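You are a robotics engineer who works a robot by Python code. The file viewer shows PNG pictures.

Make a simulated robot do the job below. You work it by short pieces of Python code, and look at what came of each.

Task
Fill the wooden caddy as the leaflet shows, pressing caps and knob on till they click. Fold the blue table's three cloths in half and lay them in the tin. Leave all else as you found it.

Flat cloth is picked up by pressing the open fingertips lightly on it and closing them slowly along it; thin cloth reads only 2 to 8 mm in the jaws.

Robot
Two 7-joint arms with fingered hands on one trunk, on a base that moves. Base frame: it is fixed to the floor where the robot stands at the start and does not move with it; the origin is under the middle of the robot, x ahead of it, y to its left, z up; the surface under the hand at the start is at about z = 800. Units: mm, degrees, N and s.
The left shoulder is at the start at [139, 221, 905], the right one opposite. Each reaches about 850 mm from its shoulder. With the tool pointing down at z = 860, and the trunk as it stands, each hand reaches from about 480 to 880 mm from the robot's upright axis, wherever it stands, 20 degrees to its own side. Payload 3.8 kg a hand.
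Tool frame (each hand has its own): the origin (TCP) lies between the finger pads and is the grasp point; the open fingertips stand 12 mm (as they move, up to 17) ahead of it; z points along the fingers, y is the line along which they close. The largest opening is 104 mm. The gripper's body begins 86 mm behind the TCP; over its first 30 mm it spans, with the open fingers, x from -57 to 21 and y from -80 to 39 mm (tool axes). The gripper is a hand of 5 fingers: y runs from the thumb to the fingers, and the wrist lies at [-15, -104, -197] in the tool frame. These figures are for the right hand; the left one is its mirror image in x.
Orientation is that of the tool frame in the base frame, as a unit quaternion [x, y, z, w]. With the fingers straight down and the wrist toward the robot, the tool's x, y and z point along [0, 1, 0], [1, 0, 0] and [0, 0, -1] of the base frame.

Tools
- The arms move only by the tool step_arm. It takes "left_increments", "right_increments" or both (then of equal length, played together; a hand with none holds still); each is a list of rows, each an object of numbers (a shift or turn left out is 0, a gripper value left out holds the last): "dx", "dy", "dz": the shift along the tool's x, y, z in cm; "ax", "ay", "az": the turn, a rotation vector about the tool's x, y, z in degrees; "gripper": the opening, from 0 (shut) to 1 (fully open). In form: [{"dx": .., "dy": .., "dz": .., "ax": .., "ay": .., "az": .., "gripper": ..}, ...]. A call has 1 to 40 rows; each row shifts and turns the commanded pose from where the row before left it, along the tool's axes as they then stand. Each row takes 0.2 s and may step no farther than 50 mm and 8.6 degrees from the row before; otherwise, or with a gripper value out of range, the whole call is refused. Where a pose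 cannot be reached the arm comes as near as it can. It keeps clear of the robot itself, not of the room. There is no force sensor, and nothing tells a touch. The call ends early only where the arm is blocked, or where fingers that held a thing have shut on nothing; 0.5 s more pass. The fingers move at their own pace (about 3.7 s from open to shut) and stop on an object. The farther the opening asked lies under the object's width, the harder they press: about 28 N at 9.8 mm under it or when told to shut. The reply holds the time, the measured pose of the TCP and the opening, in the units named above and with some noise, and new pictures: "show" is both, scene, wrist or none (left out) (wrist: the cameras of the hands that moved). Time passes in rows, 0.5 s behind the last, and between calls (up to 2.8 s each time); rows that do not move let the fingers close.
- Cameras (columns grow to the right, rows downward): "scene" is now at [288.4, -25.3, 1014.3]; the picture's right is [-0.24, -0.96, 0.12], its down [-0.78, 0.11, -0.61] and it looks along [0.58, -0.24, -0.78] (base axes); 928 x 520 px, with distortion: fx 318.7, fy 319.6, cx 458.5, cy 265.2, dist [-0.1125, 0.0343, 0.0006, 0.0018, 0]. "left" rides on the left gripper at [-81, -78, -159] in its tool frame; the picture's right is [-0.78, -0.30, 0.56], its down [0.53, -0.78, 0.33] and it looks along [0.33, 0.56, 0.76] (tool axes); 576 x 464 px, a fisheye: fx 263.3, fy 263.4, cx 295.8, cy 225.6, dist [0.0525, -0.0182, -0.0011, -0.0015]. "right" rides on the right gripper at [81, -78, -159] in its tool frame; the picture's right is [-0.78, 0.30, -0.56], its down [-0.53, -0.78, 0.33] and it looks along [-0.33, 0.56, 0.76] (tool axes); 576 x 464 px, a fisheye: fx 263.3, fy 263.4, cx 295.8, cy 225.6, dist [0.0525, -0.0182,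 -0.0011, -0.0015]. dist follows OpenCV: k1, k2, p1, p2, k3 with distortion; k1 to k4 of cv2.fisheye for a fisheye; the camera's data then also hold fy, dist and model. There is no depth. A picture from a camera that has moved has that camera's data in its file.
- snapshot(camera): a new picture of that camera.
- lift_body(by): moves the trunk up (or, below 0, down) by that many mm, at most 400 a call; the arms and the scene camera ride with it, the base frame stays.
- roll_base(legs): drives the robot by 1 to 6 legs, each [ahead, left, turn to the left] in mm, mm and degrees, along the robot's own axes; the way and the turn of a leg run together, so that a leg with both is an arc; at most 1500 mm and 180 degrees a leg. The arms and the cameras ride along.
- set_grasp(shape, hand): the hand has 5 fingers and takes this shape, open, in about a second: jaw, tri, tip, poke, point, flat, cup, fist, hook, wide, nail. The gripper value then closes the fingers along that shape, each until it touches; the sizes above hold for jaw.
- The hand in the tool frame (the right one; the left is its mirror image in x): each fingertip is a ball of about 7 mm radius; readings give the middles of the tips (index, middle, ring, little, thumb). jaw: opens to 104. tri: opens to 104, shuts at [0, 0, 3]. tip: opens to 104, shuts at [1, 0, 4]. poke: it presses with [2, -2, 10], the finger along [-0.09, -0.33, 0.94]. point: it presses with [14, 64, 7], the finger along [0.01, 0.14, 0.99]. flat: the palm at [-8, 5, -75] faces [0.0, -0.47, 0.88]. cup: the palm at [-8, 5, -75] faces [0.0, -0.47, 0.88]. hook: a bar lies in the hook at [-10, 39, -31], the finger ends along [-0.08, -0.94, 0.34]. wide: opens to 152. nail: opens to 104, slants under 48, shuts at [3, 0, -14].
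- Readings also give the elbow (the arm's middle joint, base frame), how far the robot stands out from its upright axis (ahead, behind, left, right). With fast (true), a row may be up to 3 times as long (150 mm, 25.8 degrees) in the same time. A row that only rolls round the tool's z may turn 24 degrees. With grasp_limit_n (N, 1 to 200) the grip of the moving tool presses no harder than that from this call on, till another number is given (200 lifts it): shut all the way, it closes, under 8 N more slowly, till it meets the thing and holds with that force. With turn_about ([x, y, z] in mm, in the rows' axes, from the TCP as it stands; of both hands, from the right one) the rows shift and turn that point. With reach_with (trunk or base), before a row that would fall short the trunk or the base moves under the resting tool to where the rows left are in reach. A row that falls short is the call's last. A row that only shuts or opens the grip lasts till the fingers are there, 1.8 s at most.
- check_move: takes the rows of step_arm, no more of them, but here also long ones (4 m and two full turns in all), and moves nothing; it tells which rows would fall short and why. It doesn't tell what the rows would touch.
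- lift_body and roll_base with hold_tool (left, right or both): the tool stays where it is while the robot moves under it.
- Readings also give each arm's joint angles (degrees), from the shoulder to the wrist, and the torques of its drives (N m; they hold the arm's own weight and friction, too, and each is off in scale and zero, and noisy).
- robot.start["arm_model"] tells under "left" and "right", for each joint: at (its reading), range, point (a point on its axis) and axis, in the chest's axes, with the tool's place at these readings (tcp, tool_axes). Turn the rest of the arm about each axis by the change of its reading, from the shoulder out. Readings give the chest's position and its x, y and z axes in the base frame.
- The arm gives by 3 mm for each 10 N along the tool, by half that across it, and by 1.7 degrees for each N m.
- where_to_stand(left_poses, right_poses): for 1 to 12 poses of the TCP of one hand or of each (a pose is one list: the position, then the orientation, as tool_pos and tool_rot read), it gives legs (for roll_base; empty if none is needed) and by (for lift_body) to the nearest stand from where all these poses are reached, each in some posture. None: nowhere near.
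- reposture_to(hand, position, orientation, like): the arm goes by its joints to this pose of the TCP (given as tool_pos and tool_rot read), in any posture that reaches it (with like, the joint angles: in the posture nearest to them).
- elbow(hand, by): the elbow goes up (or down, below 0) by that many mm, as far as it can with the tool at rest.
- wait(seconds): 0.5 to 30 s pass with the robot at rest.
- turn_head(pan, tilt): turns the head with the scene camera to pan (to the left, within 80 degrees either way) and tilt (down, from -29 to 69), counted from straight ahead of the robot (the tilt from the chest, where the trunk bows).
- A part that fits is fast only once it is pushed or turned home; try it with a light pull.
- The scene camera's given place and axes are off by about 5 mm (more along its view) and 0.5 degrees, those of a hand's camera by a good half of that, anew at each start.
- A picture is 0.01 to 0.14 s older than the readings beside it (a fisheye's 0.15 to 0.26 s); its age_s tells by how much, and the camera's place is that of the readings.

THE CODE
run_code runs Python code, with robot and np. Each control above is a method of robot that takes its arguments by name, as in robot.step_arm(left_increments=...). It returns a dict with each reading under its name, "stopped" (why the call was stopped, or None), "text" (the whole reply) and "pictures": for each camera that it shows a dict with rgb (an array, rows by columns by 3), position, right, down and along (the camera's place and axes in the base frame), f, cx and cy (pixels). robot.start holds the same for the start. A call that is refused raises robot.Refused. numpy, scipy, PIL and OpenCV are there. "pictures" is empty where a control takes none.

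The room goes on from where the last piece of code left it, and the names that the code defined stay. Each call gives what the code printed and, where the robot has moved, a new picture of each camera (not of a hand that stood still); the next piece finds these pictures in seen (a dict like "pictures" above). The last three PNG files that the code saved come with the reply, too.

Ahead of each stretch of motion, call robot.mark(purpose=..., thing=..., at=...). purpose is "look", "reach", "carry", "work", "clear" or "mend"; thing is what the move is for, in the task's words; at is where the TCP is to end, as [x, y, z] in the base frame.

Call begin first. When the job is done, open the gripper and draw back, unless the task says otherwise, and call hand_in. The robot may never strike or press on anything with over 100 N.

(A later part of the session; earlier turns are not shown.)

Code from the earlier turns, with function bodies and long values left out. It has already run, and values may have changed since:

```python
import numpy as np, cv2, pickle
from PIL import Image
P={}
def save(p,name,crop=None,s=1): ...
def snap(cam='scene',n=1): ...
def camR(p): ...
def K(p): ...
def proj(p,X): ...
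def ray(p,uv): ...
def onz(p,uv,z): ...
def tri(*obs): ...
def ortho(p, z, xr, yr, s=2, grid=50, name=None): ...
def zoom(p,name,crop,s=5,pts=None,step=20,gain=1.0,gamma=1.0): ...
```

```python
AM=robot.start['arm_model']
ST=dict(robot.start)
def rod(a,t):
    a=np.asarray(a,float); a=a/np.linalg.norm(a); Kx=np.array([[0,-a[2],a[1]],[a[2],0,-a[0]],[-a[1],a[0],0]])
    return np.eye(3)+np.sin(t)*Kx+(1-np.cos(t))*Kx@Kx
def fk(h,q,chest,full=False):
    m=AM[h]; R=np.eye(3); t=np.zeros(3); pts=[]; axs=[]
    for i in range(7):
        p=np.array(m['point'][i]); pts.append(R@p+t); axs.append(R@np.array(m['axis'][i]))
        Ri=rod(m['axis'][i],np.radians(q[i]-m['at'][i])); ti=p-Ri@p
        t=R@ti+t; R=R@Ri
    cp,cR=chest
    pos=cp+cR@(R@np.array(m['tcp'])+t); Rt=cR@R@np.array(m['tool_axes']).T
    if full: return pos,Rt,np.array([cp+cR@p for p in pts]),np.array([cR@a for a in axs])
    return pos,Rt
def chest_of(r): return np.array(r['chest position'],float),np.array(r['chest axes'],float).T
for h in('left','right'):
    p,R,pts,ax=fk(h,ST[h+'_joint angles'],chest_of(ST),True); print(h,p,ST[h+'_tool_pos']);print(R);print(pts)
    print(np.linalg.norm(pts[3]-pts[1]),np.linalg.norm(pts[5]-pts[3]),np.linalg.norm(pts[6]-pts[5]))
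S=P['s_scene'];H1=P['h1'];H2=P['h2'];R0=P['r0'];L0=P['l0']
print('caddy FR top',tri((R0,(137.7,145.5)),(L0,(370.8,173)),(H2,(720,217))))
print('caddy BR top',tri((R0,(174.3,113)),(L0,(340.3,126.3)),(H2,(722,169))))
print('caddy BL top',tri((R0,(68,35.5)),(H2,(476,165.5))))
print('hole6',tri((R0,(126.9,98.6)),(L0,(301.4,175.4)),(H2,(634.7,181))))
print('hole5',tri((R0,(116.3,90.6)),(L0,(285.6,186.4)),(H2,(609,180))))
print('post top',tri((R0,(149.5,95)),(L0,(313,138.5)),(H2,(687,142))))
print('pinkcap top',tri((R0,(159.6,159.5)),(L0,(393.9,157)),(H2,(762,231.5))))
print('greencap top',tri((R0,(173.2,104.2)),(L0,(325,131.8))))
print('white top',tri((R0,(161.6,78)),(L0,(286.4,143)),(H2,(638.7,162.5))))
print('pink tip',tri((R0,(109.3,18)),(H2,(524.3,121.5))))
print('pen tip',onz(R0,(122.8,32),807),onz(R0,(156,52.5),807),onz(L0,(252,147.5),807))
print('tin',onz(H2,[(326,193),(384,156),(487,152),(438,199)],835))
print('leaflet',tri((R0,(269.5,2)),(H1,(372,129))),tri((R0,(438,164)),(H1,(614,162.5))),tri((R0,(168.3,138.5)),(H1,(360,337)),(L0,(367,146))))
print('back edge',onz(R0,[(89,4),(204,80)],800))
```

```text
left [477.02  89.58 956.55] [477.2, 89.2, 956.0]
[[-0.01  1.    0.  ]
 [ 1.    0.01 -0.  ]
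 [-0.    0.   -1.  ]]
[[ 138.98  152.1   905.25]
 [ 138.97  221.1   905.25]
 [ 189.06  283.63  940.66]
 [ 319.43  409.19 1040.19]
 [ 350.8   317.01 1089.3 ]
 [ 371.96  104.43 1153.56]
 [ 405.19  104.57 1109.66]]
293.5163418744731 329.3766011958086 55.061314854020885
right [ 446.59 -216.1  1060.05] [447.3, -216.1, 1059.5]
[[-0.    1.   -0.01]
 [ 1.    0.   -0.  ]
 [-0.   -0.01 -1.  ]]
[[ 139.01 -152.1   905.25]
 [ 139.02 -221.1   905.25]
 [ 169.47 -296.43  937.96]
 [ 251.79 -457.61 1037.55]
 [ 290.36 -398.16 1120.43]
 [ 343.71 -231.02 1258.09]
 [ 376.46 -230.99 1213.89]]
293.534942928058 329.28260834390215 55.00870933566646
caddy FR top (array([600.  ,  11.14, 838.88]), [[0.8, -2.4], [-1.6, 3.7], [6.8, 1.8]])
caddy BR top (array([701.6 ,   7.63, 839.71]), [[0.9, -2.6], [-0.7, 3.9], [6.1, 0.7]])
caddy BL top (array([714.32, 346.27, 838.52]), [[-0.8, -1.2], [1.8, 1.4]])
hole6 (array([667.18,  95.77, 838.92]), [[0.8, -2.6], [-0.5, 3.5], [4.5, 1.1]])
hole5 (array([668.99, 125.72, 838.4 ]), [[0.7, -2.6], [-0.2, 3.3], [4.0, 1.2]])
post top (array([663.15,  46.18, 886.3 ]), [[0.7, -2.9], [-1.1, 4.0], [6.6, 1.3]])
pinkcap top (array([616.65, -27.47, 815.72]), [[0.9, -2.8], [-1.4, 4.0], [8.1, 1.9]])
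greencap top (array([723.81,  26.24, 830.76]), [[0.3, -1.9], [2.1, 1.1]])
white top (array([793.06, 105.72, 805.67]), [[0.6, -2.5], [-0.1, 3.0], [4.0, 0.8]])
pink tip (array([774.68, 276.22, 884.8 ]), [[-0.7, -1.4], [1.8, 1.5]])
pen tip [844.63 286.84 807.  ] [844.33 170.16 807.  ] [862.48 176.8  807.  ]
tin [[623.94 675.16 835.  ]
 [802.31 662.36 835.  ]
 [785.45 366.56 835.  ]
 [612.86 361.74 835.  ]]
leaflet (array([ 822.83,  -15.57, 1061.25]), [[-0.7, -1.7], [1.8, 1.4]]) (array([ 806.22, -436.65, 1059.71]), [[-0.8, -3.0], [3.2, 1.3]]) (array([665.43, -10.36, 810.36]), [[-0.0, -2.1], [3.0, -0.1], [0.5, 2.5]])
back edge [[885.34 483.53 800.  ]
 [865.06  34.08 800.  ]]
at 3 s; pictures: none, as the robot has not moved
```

```python
robot.mark(purpose="look", thing="the caddy and its parts", at=[447,-216,1260])
r=robot.lift_body(by=200)
ST=r
def brief(r):
    for k in ['clock','stopped','left_tool_pos','left_tool_rot','left_width','left_joint angles','left_elbow','right_tool_pos','right_tool_rot','right_width','right_joint angles','right_elbow','trunk travel left (down, up)','robot x, y, heading','stands out','chest position','chest axes','head pan, tilt']:
        print(k,r.get(k),end='; ')
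    print()
brief(r)
def snapS(cam='scene',n=3):
    ps=[]
    for i in range(n):
        r=robot.snapshot(camera=cam); ps.append(r['pictures'][cam])
    p=dict(ps[-1]); p['cam']=cam
    p['rgb']=np.mean([q['rgb'].astype(float) for q in ps],0).round().astype(np.uint8)
    p['st']={k:v for k,v in r.items() if k not in('pictures','text')}
    return p
P['h3']=snapS('scene',4); P['r1']=snapS('right',4); P['l1']=snapS('left',4)
print(P['h3']['st'].keys())
```

```text
clock 6.1; stopped None; left_tool_pos [478.3, 89.1, 1154.1]; left_tool_rot [0.705, 0.71, -0.002, 0.003]; left_width 103.6; left_joint angles [102.0, 37.0, -58.7, 111.7, 68.6, -107.7, 64.6]; left_elbow [297.1, 376.1, 1182.0]; right_tool_pos [448.0, -216.2, 1257.3]; right_tool_rot [0.707, 0.707, -0.004, -0.004]; right_width 103.6; right_joint angles [111.2, 50.2, -49.1, 105.0, 80.6, -115.1, 47.3]; right_elbow [244.0, -431.2, 1215.1]; trunk travel left (down, up) [-226.0, 230.0]; robot x, y, heading [2.9, 4.6, 0.1]; stands out [550.0, 330.0, 450.0, 510.0]; chest position [11.3, 0.0, 1154.3]; chest axes [[0.9902, 0.0001, -0.1395], [-0.0001, 1.0, 0.0001], [0.1395, -0.0001, 0.9902]]; head pan, tilt [35.0, 14.9]; 
dict_keys(['stopped', 'taken'])
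at 6 s; pictures: scene, right, left
```

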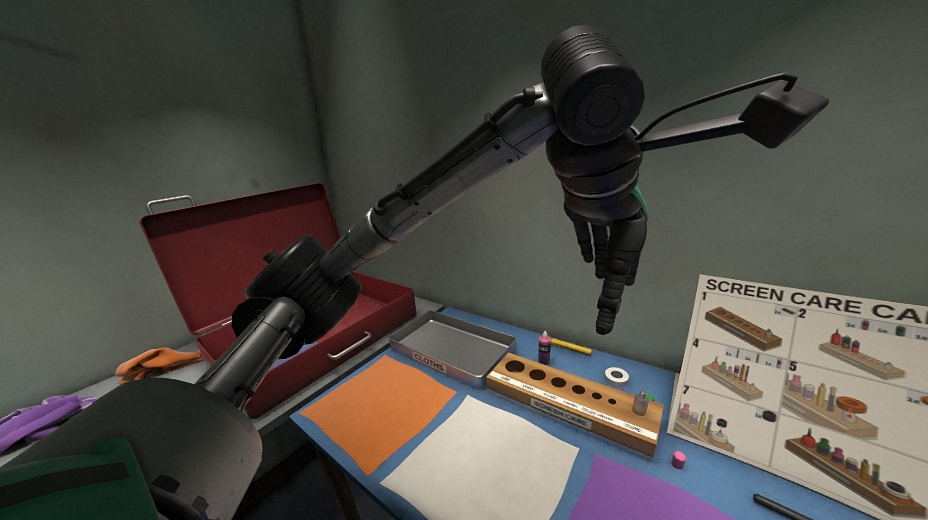

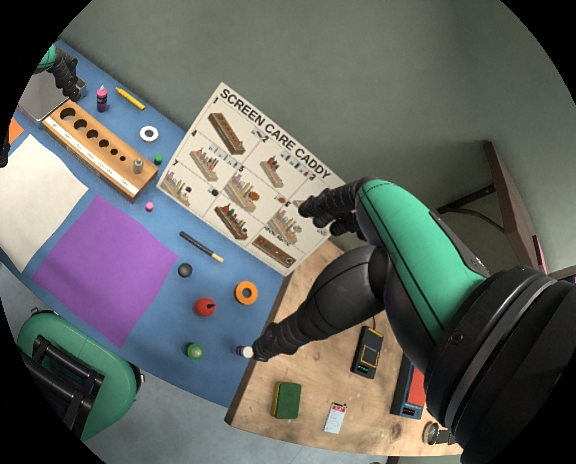

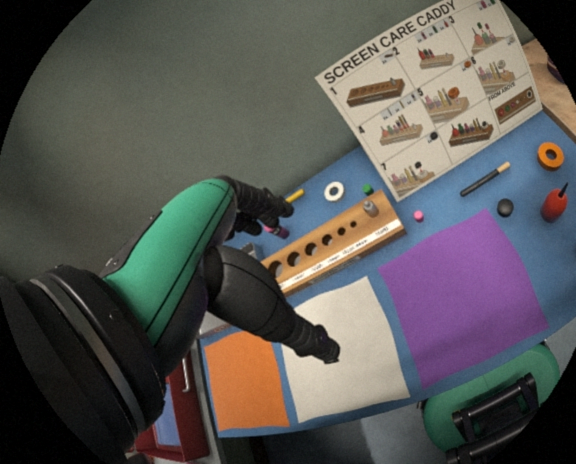

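```python
def snapS(cam='scene',n=3):
    ps=[]
    for i in range(n):
        r=robot.snapshot(camera=cam); ps.append(r['pictures'][cam])
    p=dict(ps[-1]); p['cam']=cam
    p['rgb']=np.mean([q['rgb'].astype(float) for q in ps],0).round().astype(np.uint8)
    p['st']={k:v for k,v in ST.items() if k not in('pictures','text','arm_model')}
    return p
for k in('h3','r1','l1'): P[k]['st']={k:v for k,v in ST.items() if k not in('pictures','text','arm_model')}
ST=robot.turn_head(pan=0,tilt=42)
P['h4']=snapS('scene',4)
print(P['h4']['position'],P['h3']['position'])
ortho(P['l1'],800,(200,950),(-500,800),1.2,name='a')
ortho(P['h4'],800,(200,950),(-500,800),1.2,name='b')
zoom(P['h4'],'c',(0,0,928,520),1.7,step=50)
```

```text
[ 144.7   -0.1 1275.9] [ 145.1   55.4 1320.3]
at 7 s; pictures: scene, a.png, b.png, c.png
```

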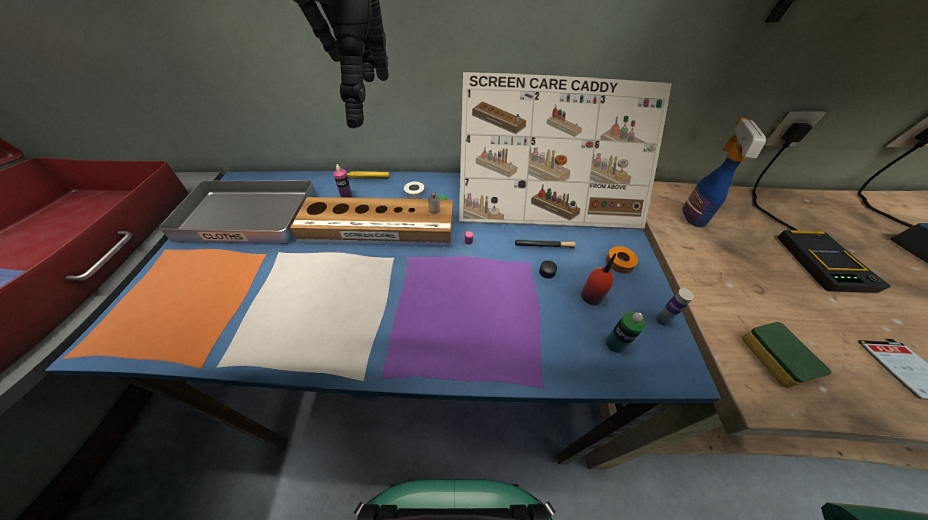

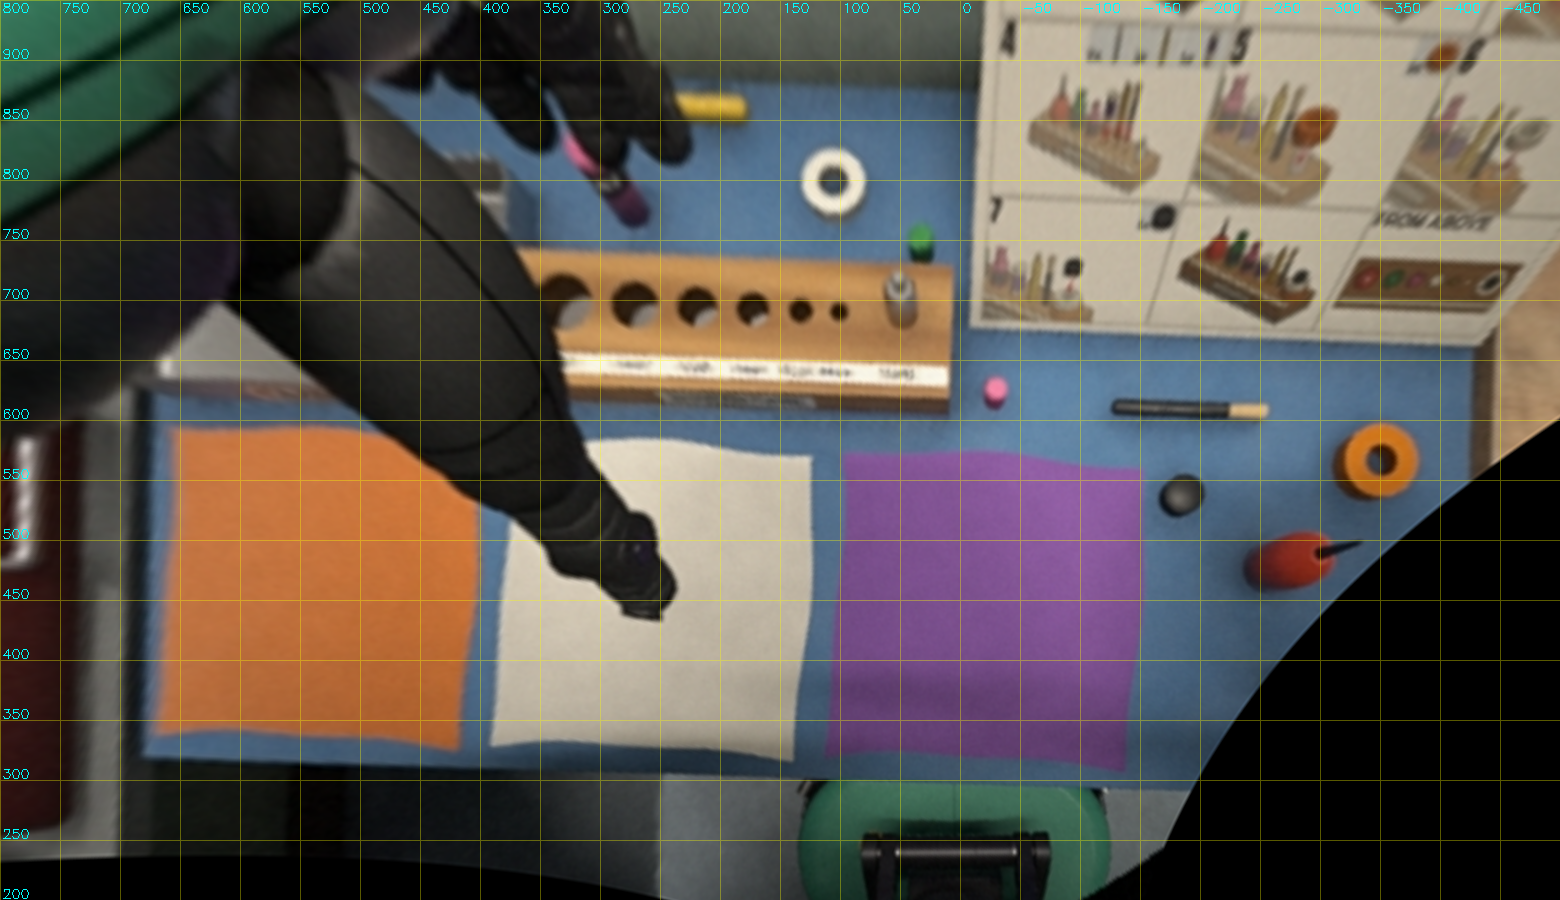

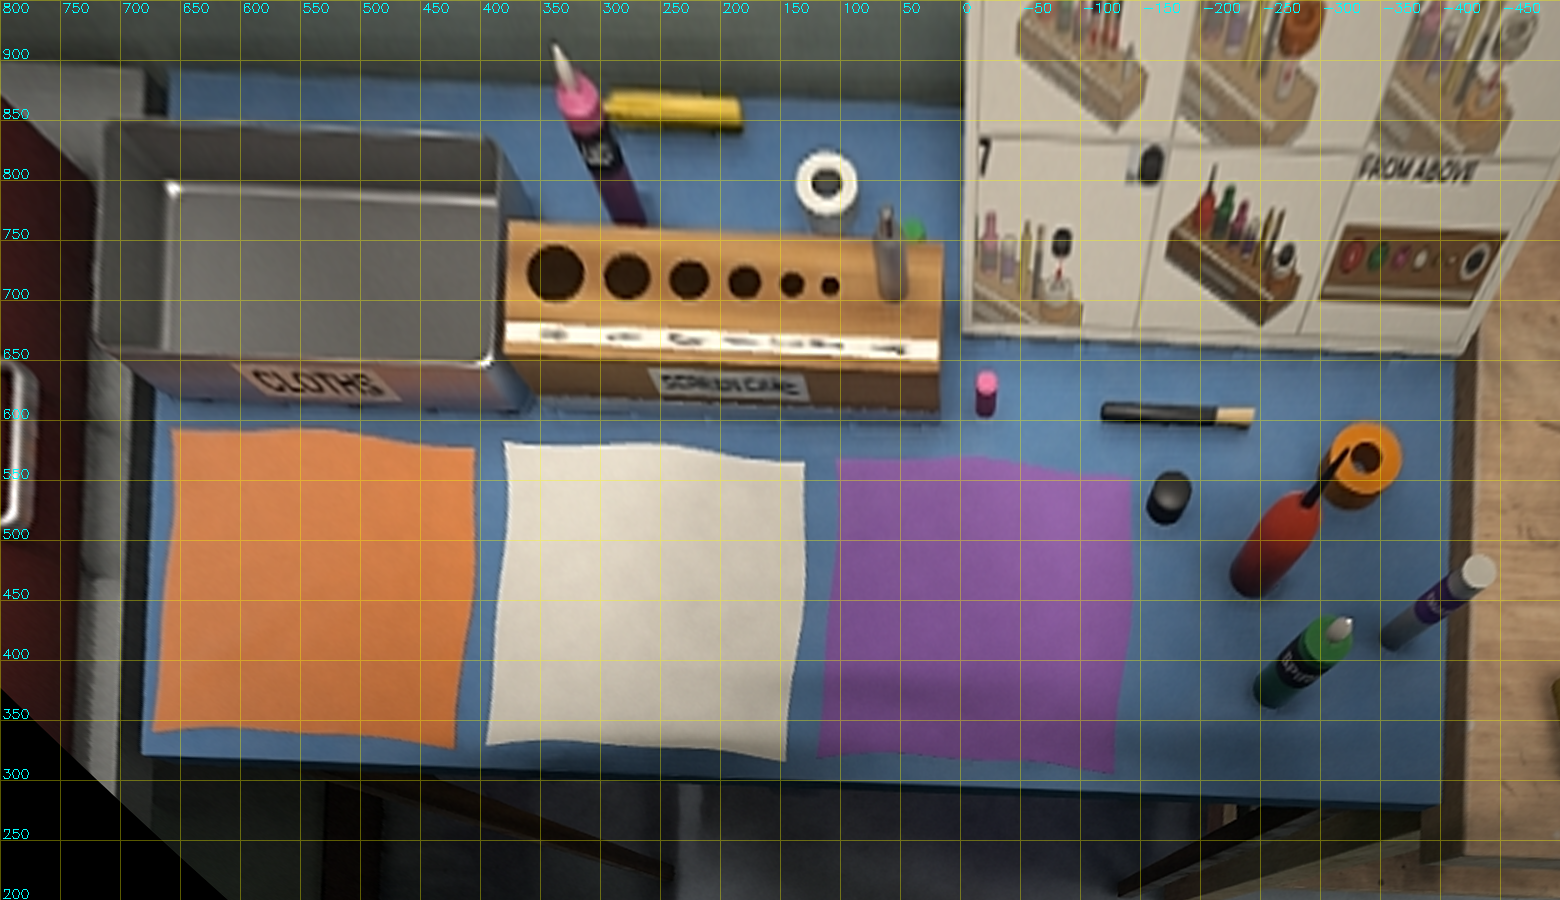

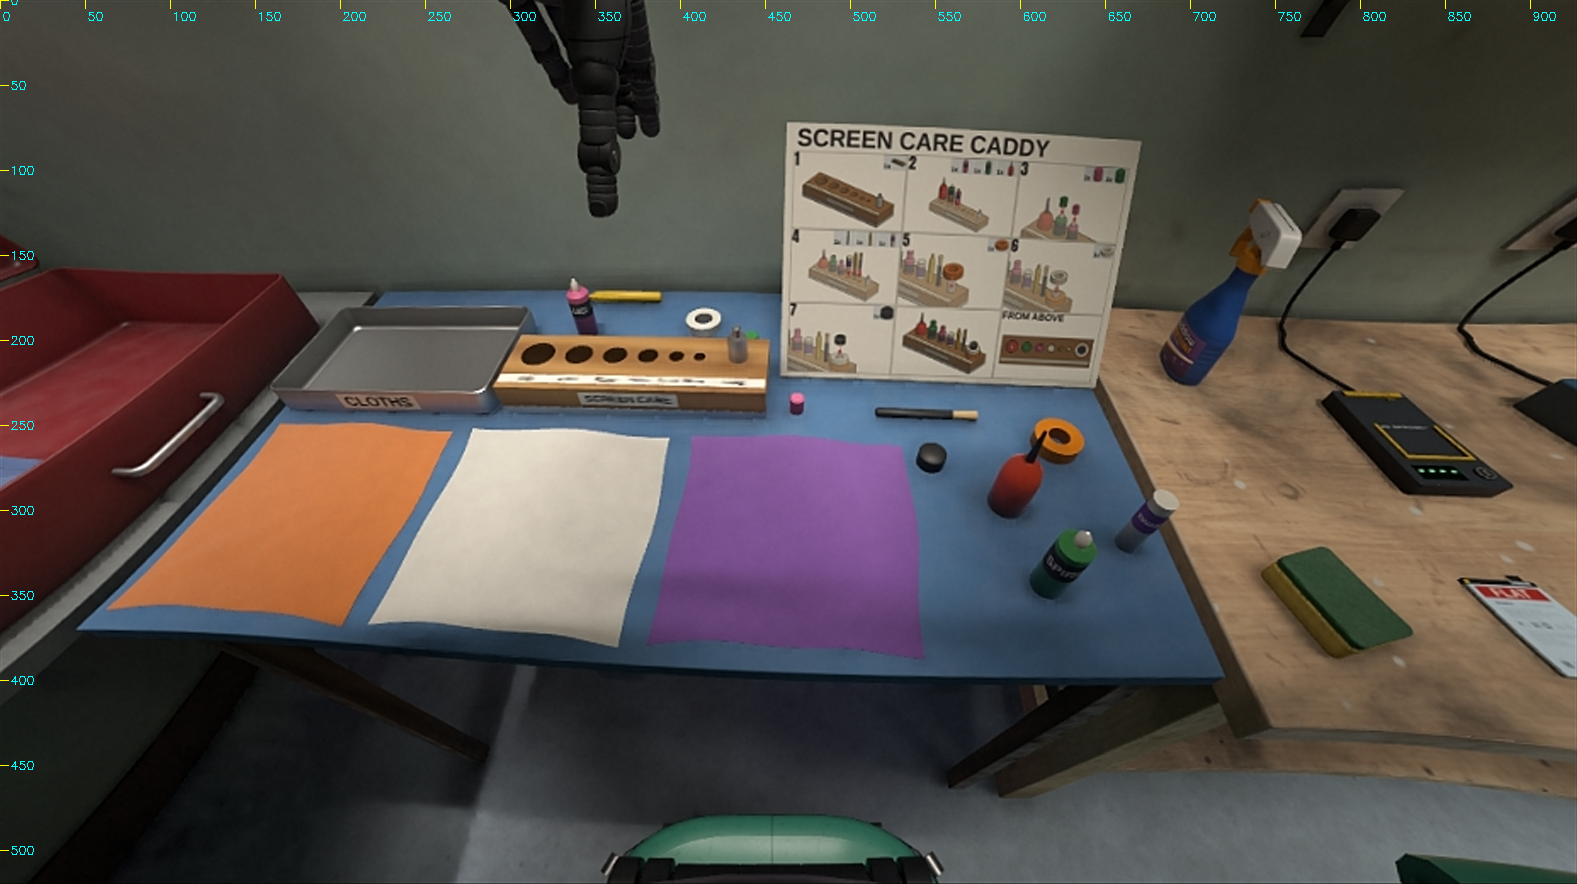

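```python
import time,os
print(os.cpu_count())
for k in('s_scene','h1','h2'): P[k]['cam']='scene'
for k in('s_right','r0'): P[k]['cam']='right'
for k in('s_left','l0'): P[k]['cam']='left'
for k in('s_scene','h1','h2','r0','l0'): P[k]['st']={k:v for k,v in robot.start.items() if k not in('pictures','text','arm_model')}
ortho(P['r1'],800,(200,950),(-500,800),1.2,name='a')
zoom(P['l1'],'b',(240,150,440,310),7)
zoom(P['r0'],'c',(180,180,330,390),6)
```

```text
2
at 7 s; pictures: a.png, b.png, c.png
```

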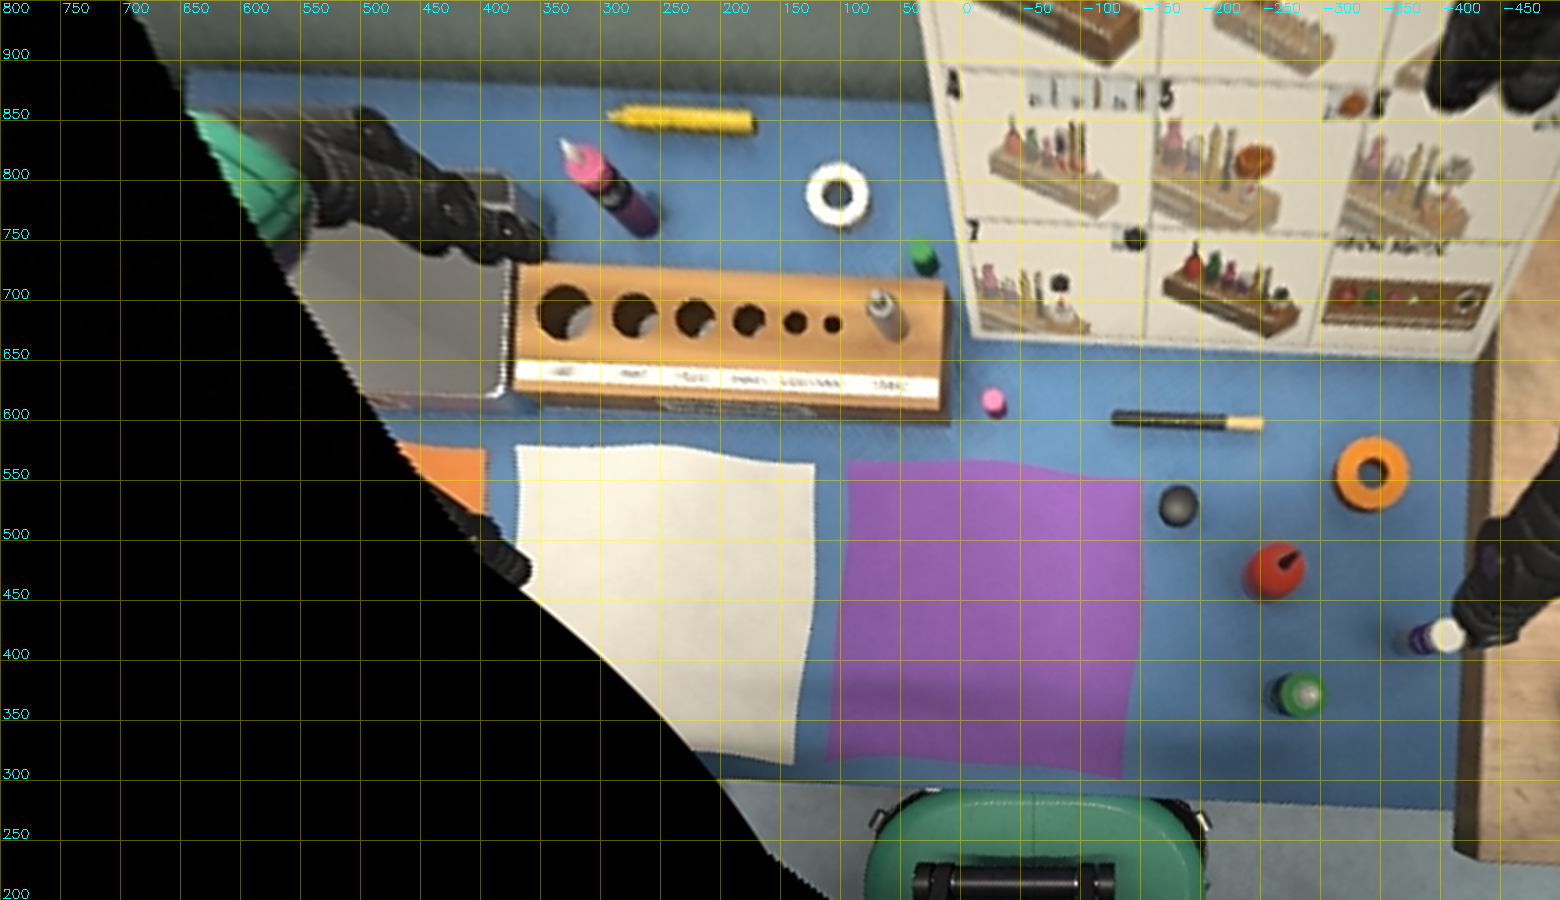

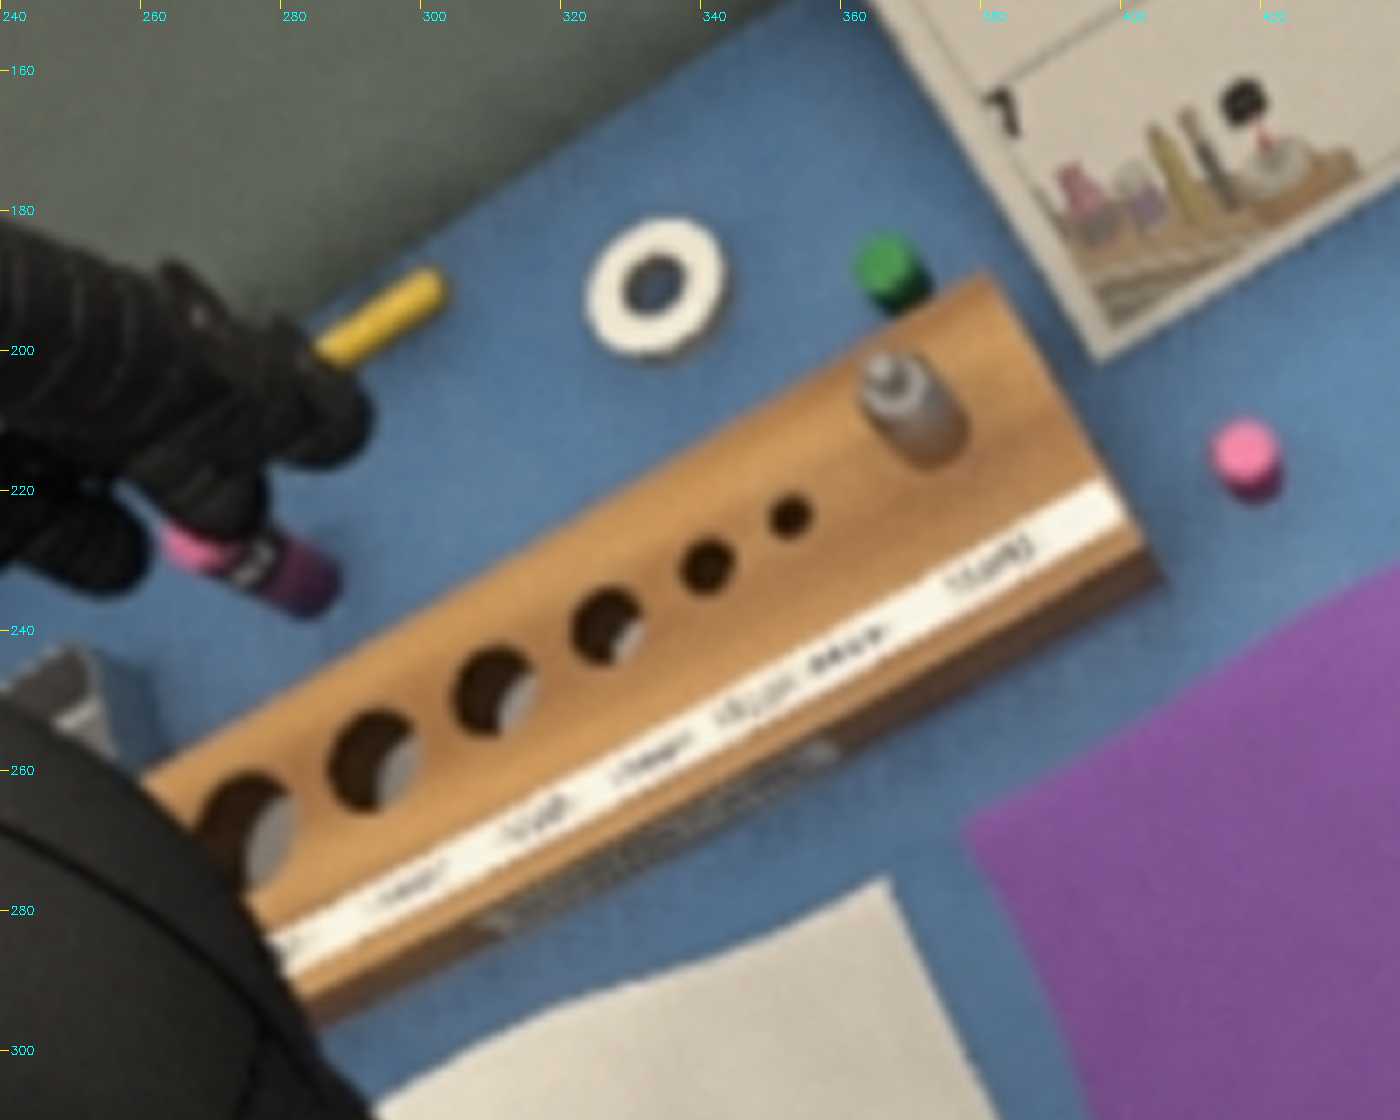

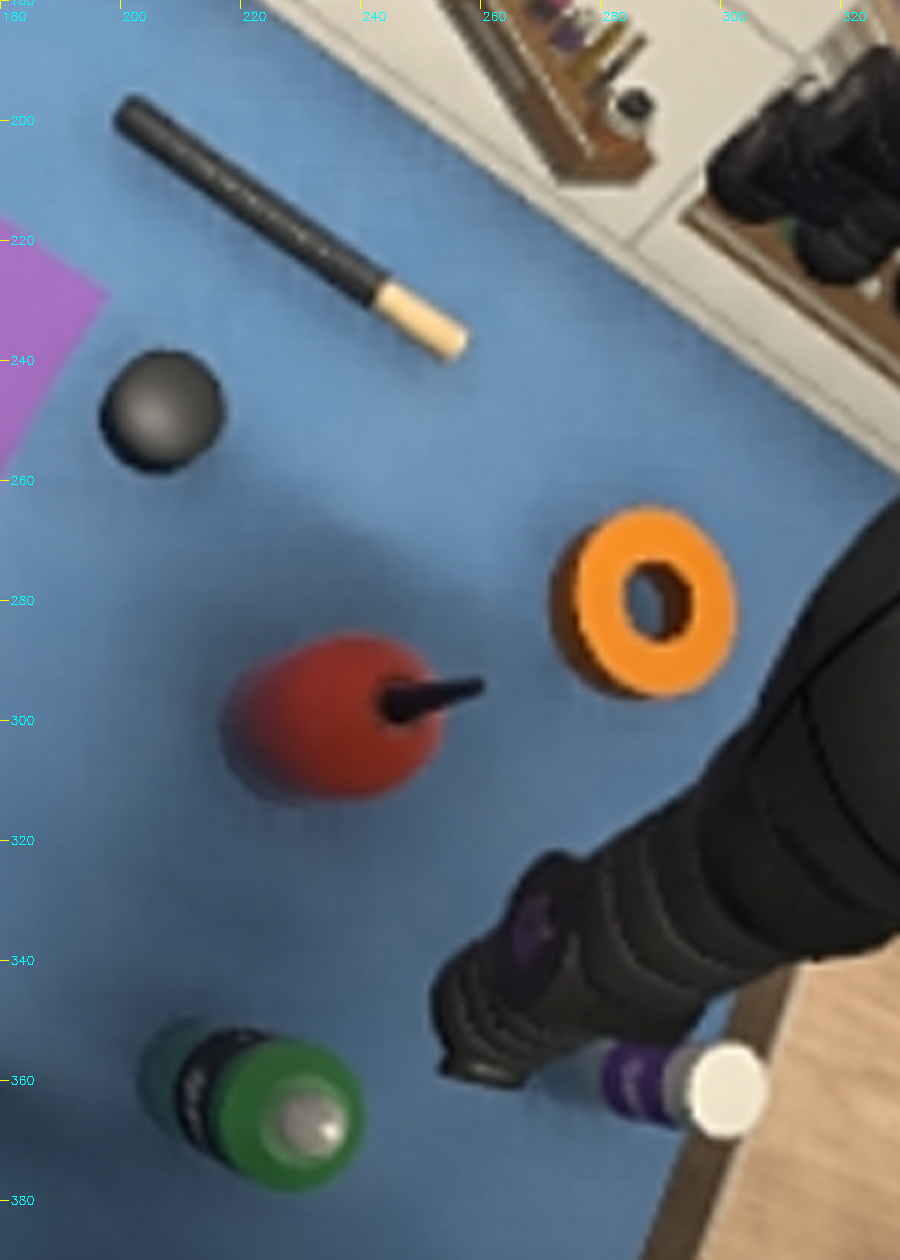

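```python
lib=r'''
import numpy as np, cv2
from scipy.ndimage import map_coordinates, gaussian_filter1d
EZ=np.array([0,0,1.])
LUM=np.array([.33,.34,.33])
def rv(v):
    v=np.asarray(v,float); t=np.linalg.norm(v)
    return np.eye(3) if t<1e-12 else rod(v,t)
def rvd(v): return rv(np.radians(v))
# a primitive: fn(W,c)->(X,T,D,vis) ; T tangent, D inward direction
def circ(C,r,n,A=EZ,a=None):
    A=A/np.linalg.norm(A); e1=np.cross([0,1.,0],A) if abs(A[1])<0.8 else np.cross(EZ,A); e1/=np.linalg.norm(e1); e2=np.cross(A,e1)
    if a is None: a=np.arange(n)*2*np.pi/n
    U=np.cos(a)[:,None]*e1+np.sin(a)[:,None]*e2
    return C+r*U,np.cross(A,U),-U,np.ones(len(a),bool)
def seg(a,b,n,D,lo=0.04,hi=0.96):
    t=np.linspace(lo,hi,n)[:,None]; d=(b-a)/np.linalg.norm(b-a)
    return a+(b-a)*t,np.tile(d,(n,1)),np.tile(D,(n,1)),np.ones(n,bool)
def cat(*L): return tuple(np.concatenate([l[i] for l in L]) for i in range(4))
def sil(a,b,r,n,c,r2=None):
    A=(b-a)/np.linalg.norm(b-a); w=c-a; w=w-A*(w@A); d=np.linalg.norm(w); w=w/d; s=np.cross(A,w); out=[]
    if r2 is None: r2=r
    k=r/d
    for sg in(1,-1):
        U=w*k+sg*s*np.sqrt(1-k*k); out.append(seg(a+r*U,b+r2*U,n,-U,0,1))
    return cat(*out)
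def arc(C,r,n,c,A=EZ,near=True,half=70):
    A=A/np.linalg.norm(A); w=c-C; w=w-A*(w@A); w/=np.linalg.norm(w); s=np.cross(A,w)
    if not near: w=-w
    a=np.radians(np.linspace(-half,half,n)); U=np.cos(a)[:,None]*w+np.sin(a)[:,None]*s
    return C+r*U,np.cross(A,U),-U,np.ones(n,bool)
def pose(W,p):
    m=W['m_'+p['cam']]; R0=camR(p); u,_,vt=np.linalg.svd(R0); R0=u@vt
    pos=p['position']+R0@m[:3]; R=R0@rvd(m[3:])
    piv=pivot(p)
    for k in(p.get('ekey'),):
        if k in W:
            e=W[k]; Re=rvd(e[3:]); pos=piv+Re@(pos-piv)+e[:3]; R=Re@R
    b=p.get('bkey')
    if b in W:
        e=W[b]; Re=rvd([0,0,e[2]]); o=np.array([600.,100,0]); pos=o+Re@(pos-o)+np.array([e[0],e[1],0]); R=Re@R
    q=dict(p); q['position']=pos; q['right'],q['down'],q['along']=R.T
    return q
CAMT={'right':np.array([81,-78,-159.]),'left':np.array([-81,-78,-159.])}
def pivot(p):
    if p['cam']=='scene': return p['position']
    return np.array(p['st'][p['cam']+'_tool_pos'],float)
def measure(W,p,prims,win=3,thr=6,mask=None):
    q=pose(W,p); im=p['rgb'].astype(np.float32); H,Wd=im.shape[:2]; obs=[]
    ts=np.arange(-win-1.5,win+1.51,0.25)
    for name in prims:
        fn,keys,col=PR[name]
        X,T,D,vis=fn(W,q['position'])
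        uv=proj(q,X); t=proj(q,X+0.2*T)-uv; t/=np.linalg.norm(t,axis=1,keepdims=True)+1e-12
        n=np.c_[-t[:,1],t[:,0]]; d=proj(q,X+0.2*D)-uv; n*=np.where((n*d).sum(1)<0,-1,1)[:,None]
        ok=vis&(uv[:,0]>win+3)&(uv[:,0]<Wd-win-3)&(uv[:,1]>win+3)&(uv[:,1]<H-win-3)
        if p['cam']!='scene': ok&=np.hypot(uv[:,0]-p['cx'],uv[:,1]-p['cy'])<285
        if p.get('mask') is not None and not name.startswith('F'):
            ii=np.clip(uv.round().astype(int),0,[Wd-1,H-1]); ok&=~p['mask'][ii[:,1],ii[:,0]]
        idx=np.where(ok)[0]
        if len(idx)==0: continue
        S=uv[idx,None,:]+n[idx,None,:]*ts[None,:,None]
        pr=0
        for o in(-0.7,0,0.7):
            S2=S+o*t[idx,None,:]
            pr=pr+cv2.remap(im,S2[...,0].astype(np.float32),S2[...,1].astype(np.float32),cv2.INTER_CUBIC)/3
        g=gaussian_filter1d(pr,2.0,axis=1,order=1,mode='nearest')*4
        if col is None: g=np.linalg.norm(g,axis=2)/1.7
        else: g=g@np.asarray(col,float)
        gi=g[:,6:-6]; pk=(gi>=g[:,5:-7])&(gi>=g[:,7:-5])
        sc=gi*np.exp(-0.5*(ts[6:-6]/(win*1.0))**2)*pk
        j=sc.argmax(1)+6; r=np.arange(len(idx)); g0,g1,g2=g[r,j-1],g[r,j],g[r,j+1]
        good=(sc.max(1)>0)&(g1>thr)
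        off=ts[j]+0.25*np.clip(0.5*(g0-g2)/(g0-2*g1+g2-1e-9),-1,1)
        if good.sum()==0: continue
        i2=idx[good]
        obs.append((name,i2,uv[i2]+n[i2]*off[good,None],n[i2]))
    return obs
def resid_one(W,q,o):
    name,idx,m,n=o
    X=PR[name][0](W,q['position'])[0][idx]
    return ((proj(q,X)-m)*n).sum(1)
def solve(W,pics,OBS,free,prior,iters=4,sig=0.35,cov=False):
    # prior: key->(mean,sigma)
    off={}; N=0
    for k in free: off[k]=N; N+=len(W[k])
    for it in range(iters):
        Hs=np.zeros((N,N)); g=np.zeros(N); allr={}
        for pn,p in pics.items():
            q=pose(W,p); ck=[k for k in('m_'+p['cam'],p.get('ekey'),p.get('bkey')) if k in off]
            qs=[]
            for k in ck:
                for i in range(len(W[k])):
                    W[k][i]+=1e-3; qs.append((off[k]+i,pose(W,p))); W[k][i]-=1e-3
            for o in OBS[pn]:
                name,idx,m,n=o; fn=PR[name][0]; X=fn(W,q['position'])[0][idx]
                r=((proj(q,X)-m)*n).sum(1); cols=[]; J=[]
                for c,q2 in qs: cols.append(c); J.append((((proj(q2,X)-m)*n).sum(1)-r)/1e-3)
                for k in PR[name][1]:
                    if k in off:
                        for i in range(len(W[k])):
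                            W[k][i]+=1e-3; cols.append(off[k]+i); J.append((resid_one(W,q,o)-r)/1e-3); W[k][i]-=1e-3
                allr.setdefault(pn,[]).append(r)
                if not cols: continue
                J=np.array(J).T; w=1/(1+(r/(1.5*sig))**2)/sig**2/3
                Hs[np.ix_(cols,cols)]+=J.T@(J*w[:,None]); g[cols]+=J.T@(w*r)
        for k in free:
            s=slice(off[k],off[k]+len(W[k])); ii=np.arange(s.start,s.stop)
            if k in prior:
                mu,sg=prior[k]; wv=np.ones(len(W[k]))/np.asarray(sg,float)**2
                Hs[ii,ii]+=wv; g[s]+=wv*(W[k]-mu)
            else: Hs[ii,ii]+=0.02
        d=-np.linalg.solve(Hs,g)
        for k in free: W[k]+=d[off[k]:off[k]+len(W[k])]
    st={pn:(len(np.concatenate(v)),round(float(np.median(np.abs(np.concatenate(v)))),2)) for pn,v in allr.items()}
    if cov:
        C=np.sqrt(np.diag(np.linalg.inv(Hs))); return st,{k:C[off[k]:off[k]+len(W[k])] for k in free}
    return st
def overlay(W,p,prims,name,crop=None,s=2,obs=None,gamma=1.0):
    q=pose(W,p)
    if crop is None: crop=(0,0,p['rgb'].shape[1],p['rgb'].shape[0])
    im=zoom(p,None,crop,s,step=20 if s>=3 else 50,gamma=gamma)
    for nm in prims:
        X,T,D,vis=PR[nm][0](W,q['position'])
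        for u,v in proj(q,X[vis]):
            if abs(u)<3000: cv2.circle(im,(int(round((u-crop[0])*s)),int(round((v-crop[1])*s))),1,(0,255,0),-1)
    if obs:
        for o in obs:
            for u,v in o[2]: cv2.circle(im,(int(round((u-crop[0])*s)),int(round((v-crop[1])*s))),1,(255,0,0),-1)
    if name: Image.fromarray(im).save(name+'.png')
    return im
'''
open('lib.py','w').write(lib); exec(lib)
PR={}; W={}
for c in('scene','left','right'): W['m_'+c]=np.zeros(6)
A=lambda *a: np.array(a,float)
# caddy frame: origin hole 6, u along row (to the left), v across (away)
W['cad']=A(668,97,-2.0,840)
W['hs']=A(215,160,112,69,31); W['hr']=A(22,18.5,15.5,13,9.5,7.5)
W['box']=A(-86,250,-64,36); W['strip']=A(-85,249,-54,-38)
def cadf(W):
    c=W['cad']; t=np.radians(c[2]); return A(c[0],c[1],c[3]),A(-np.sin(t),np.cos(t),0),A(np.cos(t),np.sin(t),0)
def holec(W,i):
    o,u,v=cadf(W); return o+u*(W['hs'][i] if i<5 else 0)
for i in range(6):
    PR['hole%d'%i]=((lambda W,c,i=i: circ(holec(W,i),W['hr'][i],[40,36,32,28,24,20][i])),['cad','hs','hr'],A(-.8,-.2,0))
def rectp(key,sides):
    def f(W,c):
        o,u,v=cadf(W); u0,u1,v0,v1=W[key]; p=lambda a,b:o+a*u+b*v
        L={'f':lambda:seg(p(u0,v0),p(u1,v0),50,v),'b':lambda:seg(p(u0,v1),p(u1,v1),50,-v),'r':lambda:seg(p(u0,v0),p(u0,v1),14 if key=='box' else 3,u,.15,.85),'l':lambda:seg(p(u1,v0),p(u1,v1),14 if key=='box' else 3,-u,.15,.85)}
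        return cat(*[L[s]() for s in sides])
    return f
PR['box']=(rectp('box','fbrl'),['cad','box'],A(1,0,-.3))
PR['strip']=(rectp('strip','fb'),['cad','strip'],A(0,0,1))
W['tz']=A(800.)
def clothp(key):
    def f(W,c):
        w=W[key]; C=np.c_[w[:8].reshape(4,2),np.full(4,W['tz'][0]+0.8)]; cen=C.mean(0); out=[]
        t=np.linspace(0.03,0.97,26); ks=np.arange(1,8)
        for i in range(4):
            a,b=C[i],C[(i+1)%4]; L=np.linalg.norm(b-a); d=(b-a)/L; n=np.cross(EZ,d); n*=np.sign(n@(cen-a)); co=w[8+7*i:15+7*i]
            o=np.sin(np.pi*t[:,None]*ks)@co; do=(np.cos(np.pi*t[:,None]*ks)*np.pi*ks)@co/L
            out.append((a+(b-a)*t[:,None]+o[:,None]*n,d+do[:,None]*n,np.tile(n,(len(t),1)),np.ones(len(t),bool)))
        return cat(*out)
    return f
W['cp']=np.r_[A(567,96,554,-149,305,-133,320,113),np.zeros(28)]
W['cw']=np.r_[A(582,374,566,124,316,140,329,390),np.zeros(28)]
W['co']=np.r_[A(592,655,578,400,326,419,340,670),np.zeros(28)]
for k in('cp','cw','co'): PR[k]=(clothp(k),[k,'tz'],A(1,-.4,0))
W['leaf']=A(665,-10,805,-2.0,31,420,300)
def leafc(W):
    l=W['leaf']; t=np.radians(l[3]); u=A(np.sin(t),-np.cos(t),0); v=A(np.cos(t),np.sin(t),0); w=EZ*np.cos(np.radians(l[4]))+v*np.sin(np.radians(l[4])); o=l[:3]
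    return o,o+u*l[5],o+u*l[5]+w*l[6],o+w*l[6],u,w
def leafp(W,c):
    a,b,cc,d,u,w=leafc(W); return cat(seg(a,b,30,w),seg(b,cc,24,-u),seg(cc,d,30,-w),seg(d,a,24,u))
PR['leaf']=(leafp,['leaf'],A(.6,.4,0))
def handmask(p):
    m=np.zeros(p['rgb'].shape[:2],np.uint8)
    poly=np.array([(294,200),(330,185),(375,172),(420,190),(490,260),(576,262),(576,464),(450,464),(418,390),(412,335),(385,315),(310,345),(275,366),(248,364),(248,335),(300,300),(340,252),(345,240),(320,232),(296,220)])
    if p['cam']=='left': poly=np.c_[591.6-poly[:,0],poly[:,1]].astype(int)
    cv2.fillPoly(m,[poly.astype(np.int32)],1); return cv2.dilate(m,np.ones((7,7)))>0
pics={k:P[k] for k in('s_scene','h1','h2','h3','h4','r0','l0','r1','l1')}
for k,p in pics.items():
    p['ekey']='e_'+k; W['e_'+k]=np.zeros(6)
    if p['cam']!='scene': p['mask']=handmask(p)
prior={'m_scene':(np.zeros(6),A(4,4,6,.5,.5,.5)),'m_left':(np.zeros(6),A(2,2,3,.3,.3,.3)),'m_right':(np.zeros(6),A(2,2,3,.3,.3,.3)),'tz':(A(800),A(3))}
for k,p in pics.items(): prior['e_'+k]=(np.zeros(6),A(.5,.5,.5,.05,.05,.05) if p['cam']=='scene' else A(2,2,2,.3,.3,.3))
for k in('cp','cw','co'): prior[k]=(W[k].copy(),np.full(36,8.))
env=['cp','cw','co','box','strip','leaf']+['hole%d'%i for i in range(6)]
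free=[k for k in W]
t=time.time()
for win,sg,pr in((7,2,['cp','cw','co','leaf']),(6,1.5,env),(4,1,env),(3,.5,env),(2,.35,env),(1.5,.3,env)):
    OBS={k:measure(W,p,pr,win) for k,p in pics.items()}
    print(solve(W,pics,OBS,free,prior,3,sg))
print(time.time()-t)
for k in W:
    if k not in('cp','cw','co'): print(k,W[k])
overlay(W,P['h4'],env,'a',(40,60,740,410),2.2); overlay(W,P['r0'],env,'b',None,2.2);overlay(W,P['l1'],env,'c',None,2.2);
```

```text
{'s_scene': (165, 0.45), 'h1': (167, 0.39), 'h2': (259, 0.2), 'h3': (260, 0.41), 'h4': (420, 0.27), 'r0': (211, 0.25), 'l0': (247, 0.36), 'r1': (252, 0.27), 'l1': (360, 0.23)}
{'s_scene': (474, 0.14), 'h1': (497, 0.18), 'h2': (637, 0.15), 'h3': (675, 0.11), 'h4': (827, 0.17), 'r0': (504, 0.15), 'l0': (369, 0.13), 'r1': (660, 0.15), 'l1': (702, 0.16)}
{'s_scene': (510, 0.11), 'h1': (505, 0.12), 'h2': (654, 0.09), 'h3': (677, 0.07), 'h4': (828, 0.1), 'r0': (500, 0.09), 'l0': (389, 0.11), 'r1': (660, 0.11), 'l1': (715, 0.14)}
{'s_scene': (509, 0.11), 'h1': (500, 0.11), 'h2': (654, 0.09), 'h3': (677, 0.07), 'h4': (828, 0.09), 'r0': (504, 0.07), 'l0': (389, 0.11), 'r1': (660, 0.08), 'l1': (712, 0.13)}
{'s_scene': (507, 0.11), 'h1': (495, 0.11), 'h2': (651, 0.08), 'h3': (677, 0.07), 'h4': (828, 0.08), 'r0': (492, 0.07), 'l0': (389, 0.11), 'r1': (658, 0.08), 'l1': (706, 0.13)}
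{'s_scene': (507, 0.11), 'h1': (492, 0.11), 'h2': (644, 0.08), 'h3': (677, 0.07), 'h4': (828, 0.08), 'r0': (486, 0.07), 'l0': (389, 0.11), 'r1': (656, 0.08), 'l1': (703, 0.12)}
9.482815742492676
m_scene [ 3.41  3.53 -6.63  0.32  0.54 -0.07]
m_left [1.44 2.91 0.65 0.09 0.19 0.11]
m_right [ 0.8   0.66 -1.49  0.25  0.16 -0.06]
cad [658.8   89.31  -2.36 845.9 ]
hs [208.51 154.23 107.17  65.08  29.08]
hr [21.54 17.62 15.14 12.62  9.04  6.98]
box [-85.2  245.35 -62.43  38.22]
strip [-84.67 248.85 -53.04 -38.25]
tz [799.84]
leaf [668.48 -10.73 805.33  -2.38  29.98 420.41 300.52]
e_s_scene [-0.12  0.36  0.18  0.02 -0.03 -0.01]
e_h1 [ 0.39  0.28 -0.08  0.03  0.   -0.01]
e_h2 [ 0.34  0.14 -0.18 -0.05 -0.02  0.01]
e_h3 [ 0.09 -0.18 -0.05 -0.02 -0.02 -0.  ]
e_h4 [-0.39 -0.42  0.21  0.02  0.    0.  ]
e_r0 [ 0.95 -0.03 -0.03 -0.06 -0.14  0.09]
e_l0 [ 0.19  0.69 -1.81  0.06  0.02 -0.06]
e_r1 [-1.59 -0.72  0.77  0.06 -0.13  0.08]
e_l1 [-2.71 -0.17 -0.19 -0.15 -0.17 -0.23]
at 7 s; pictures: a.png, b.png, c.png
```

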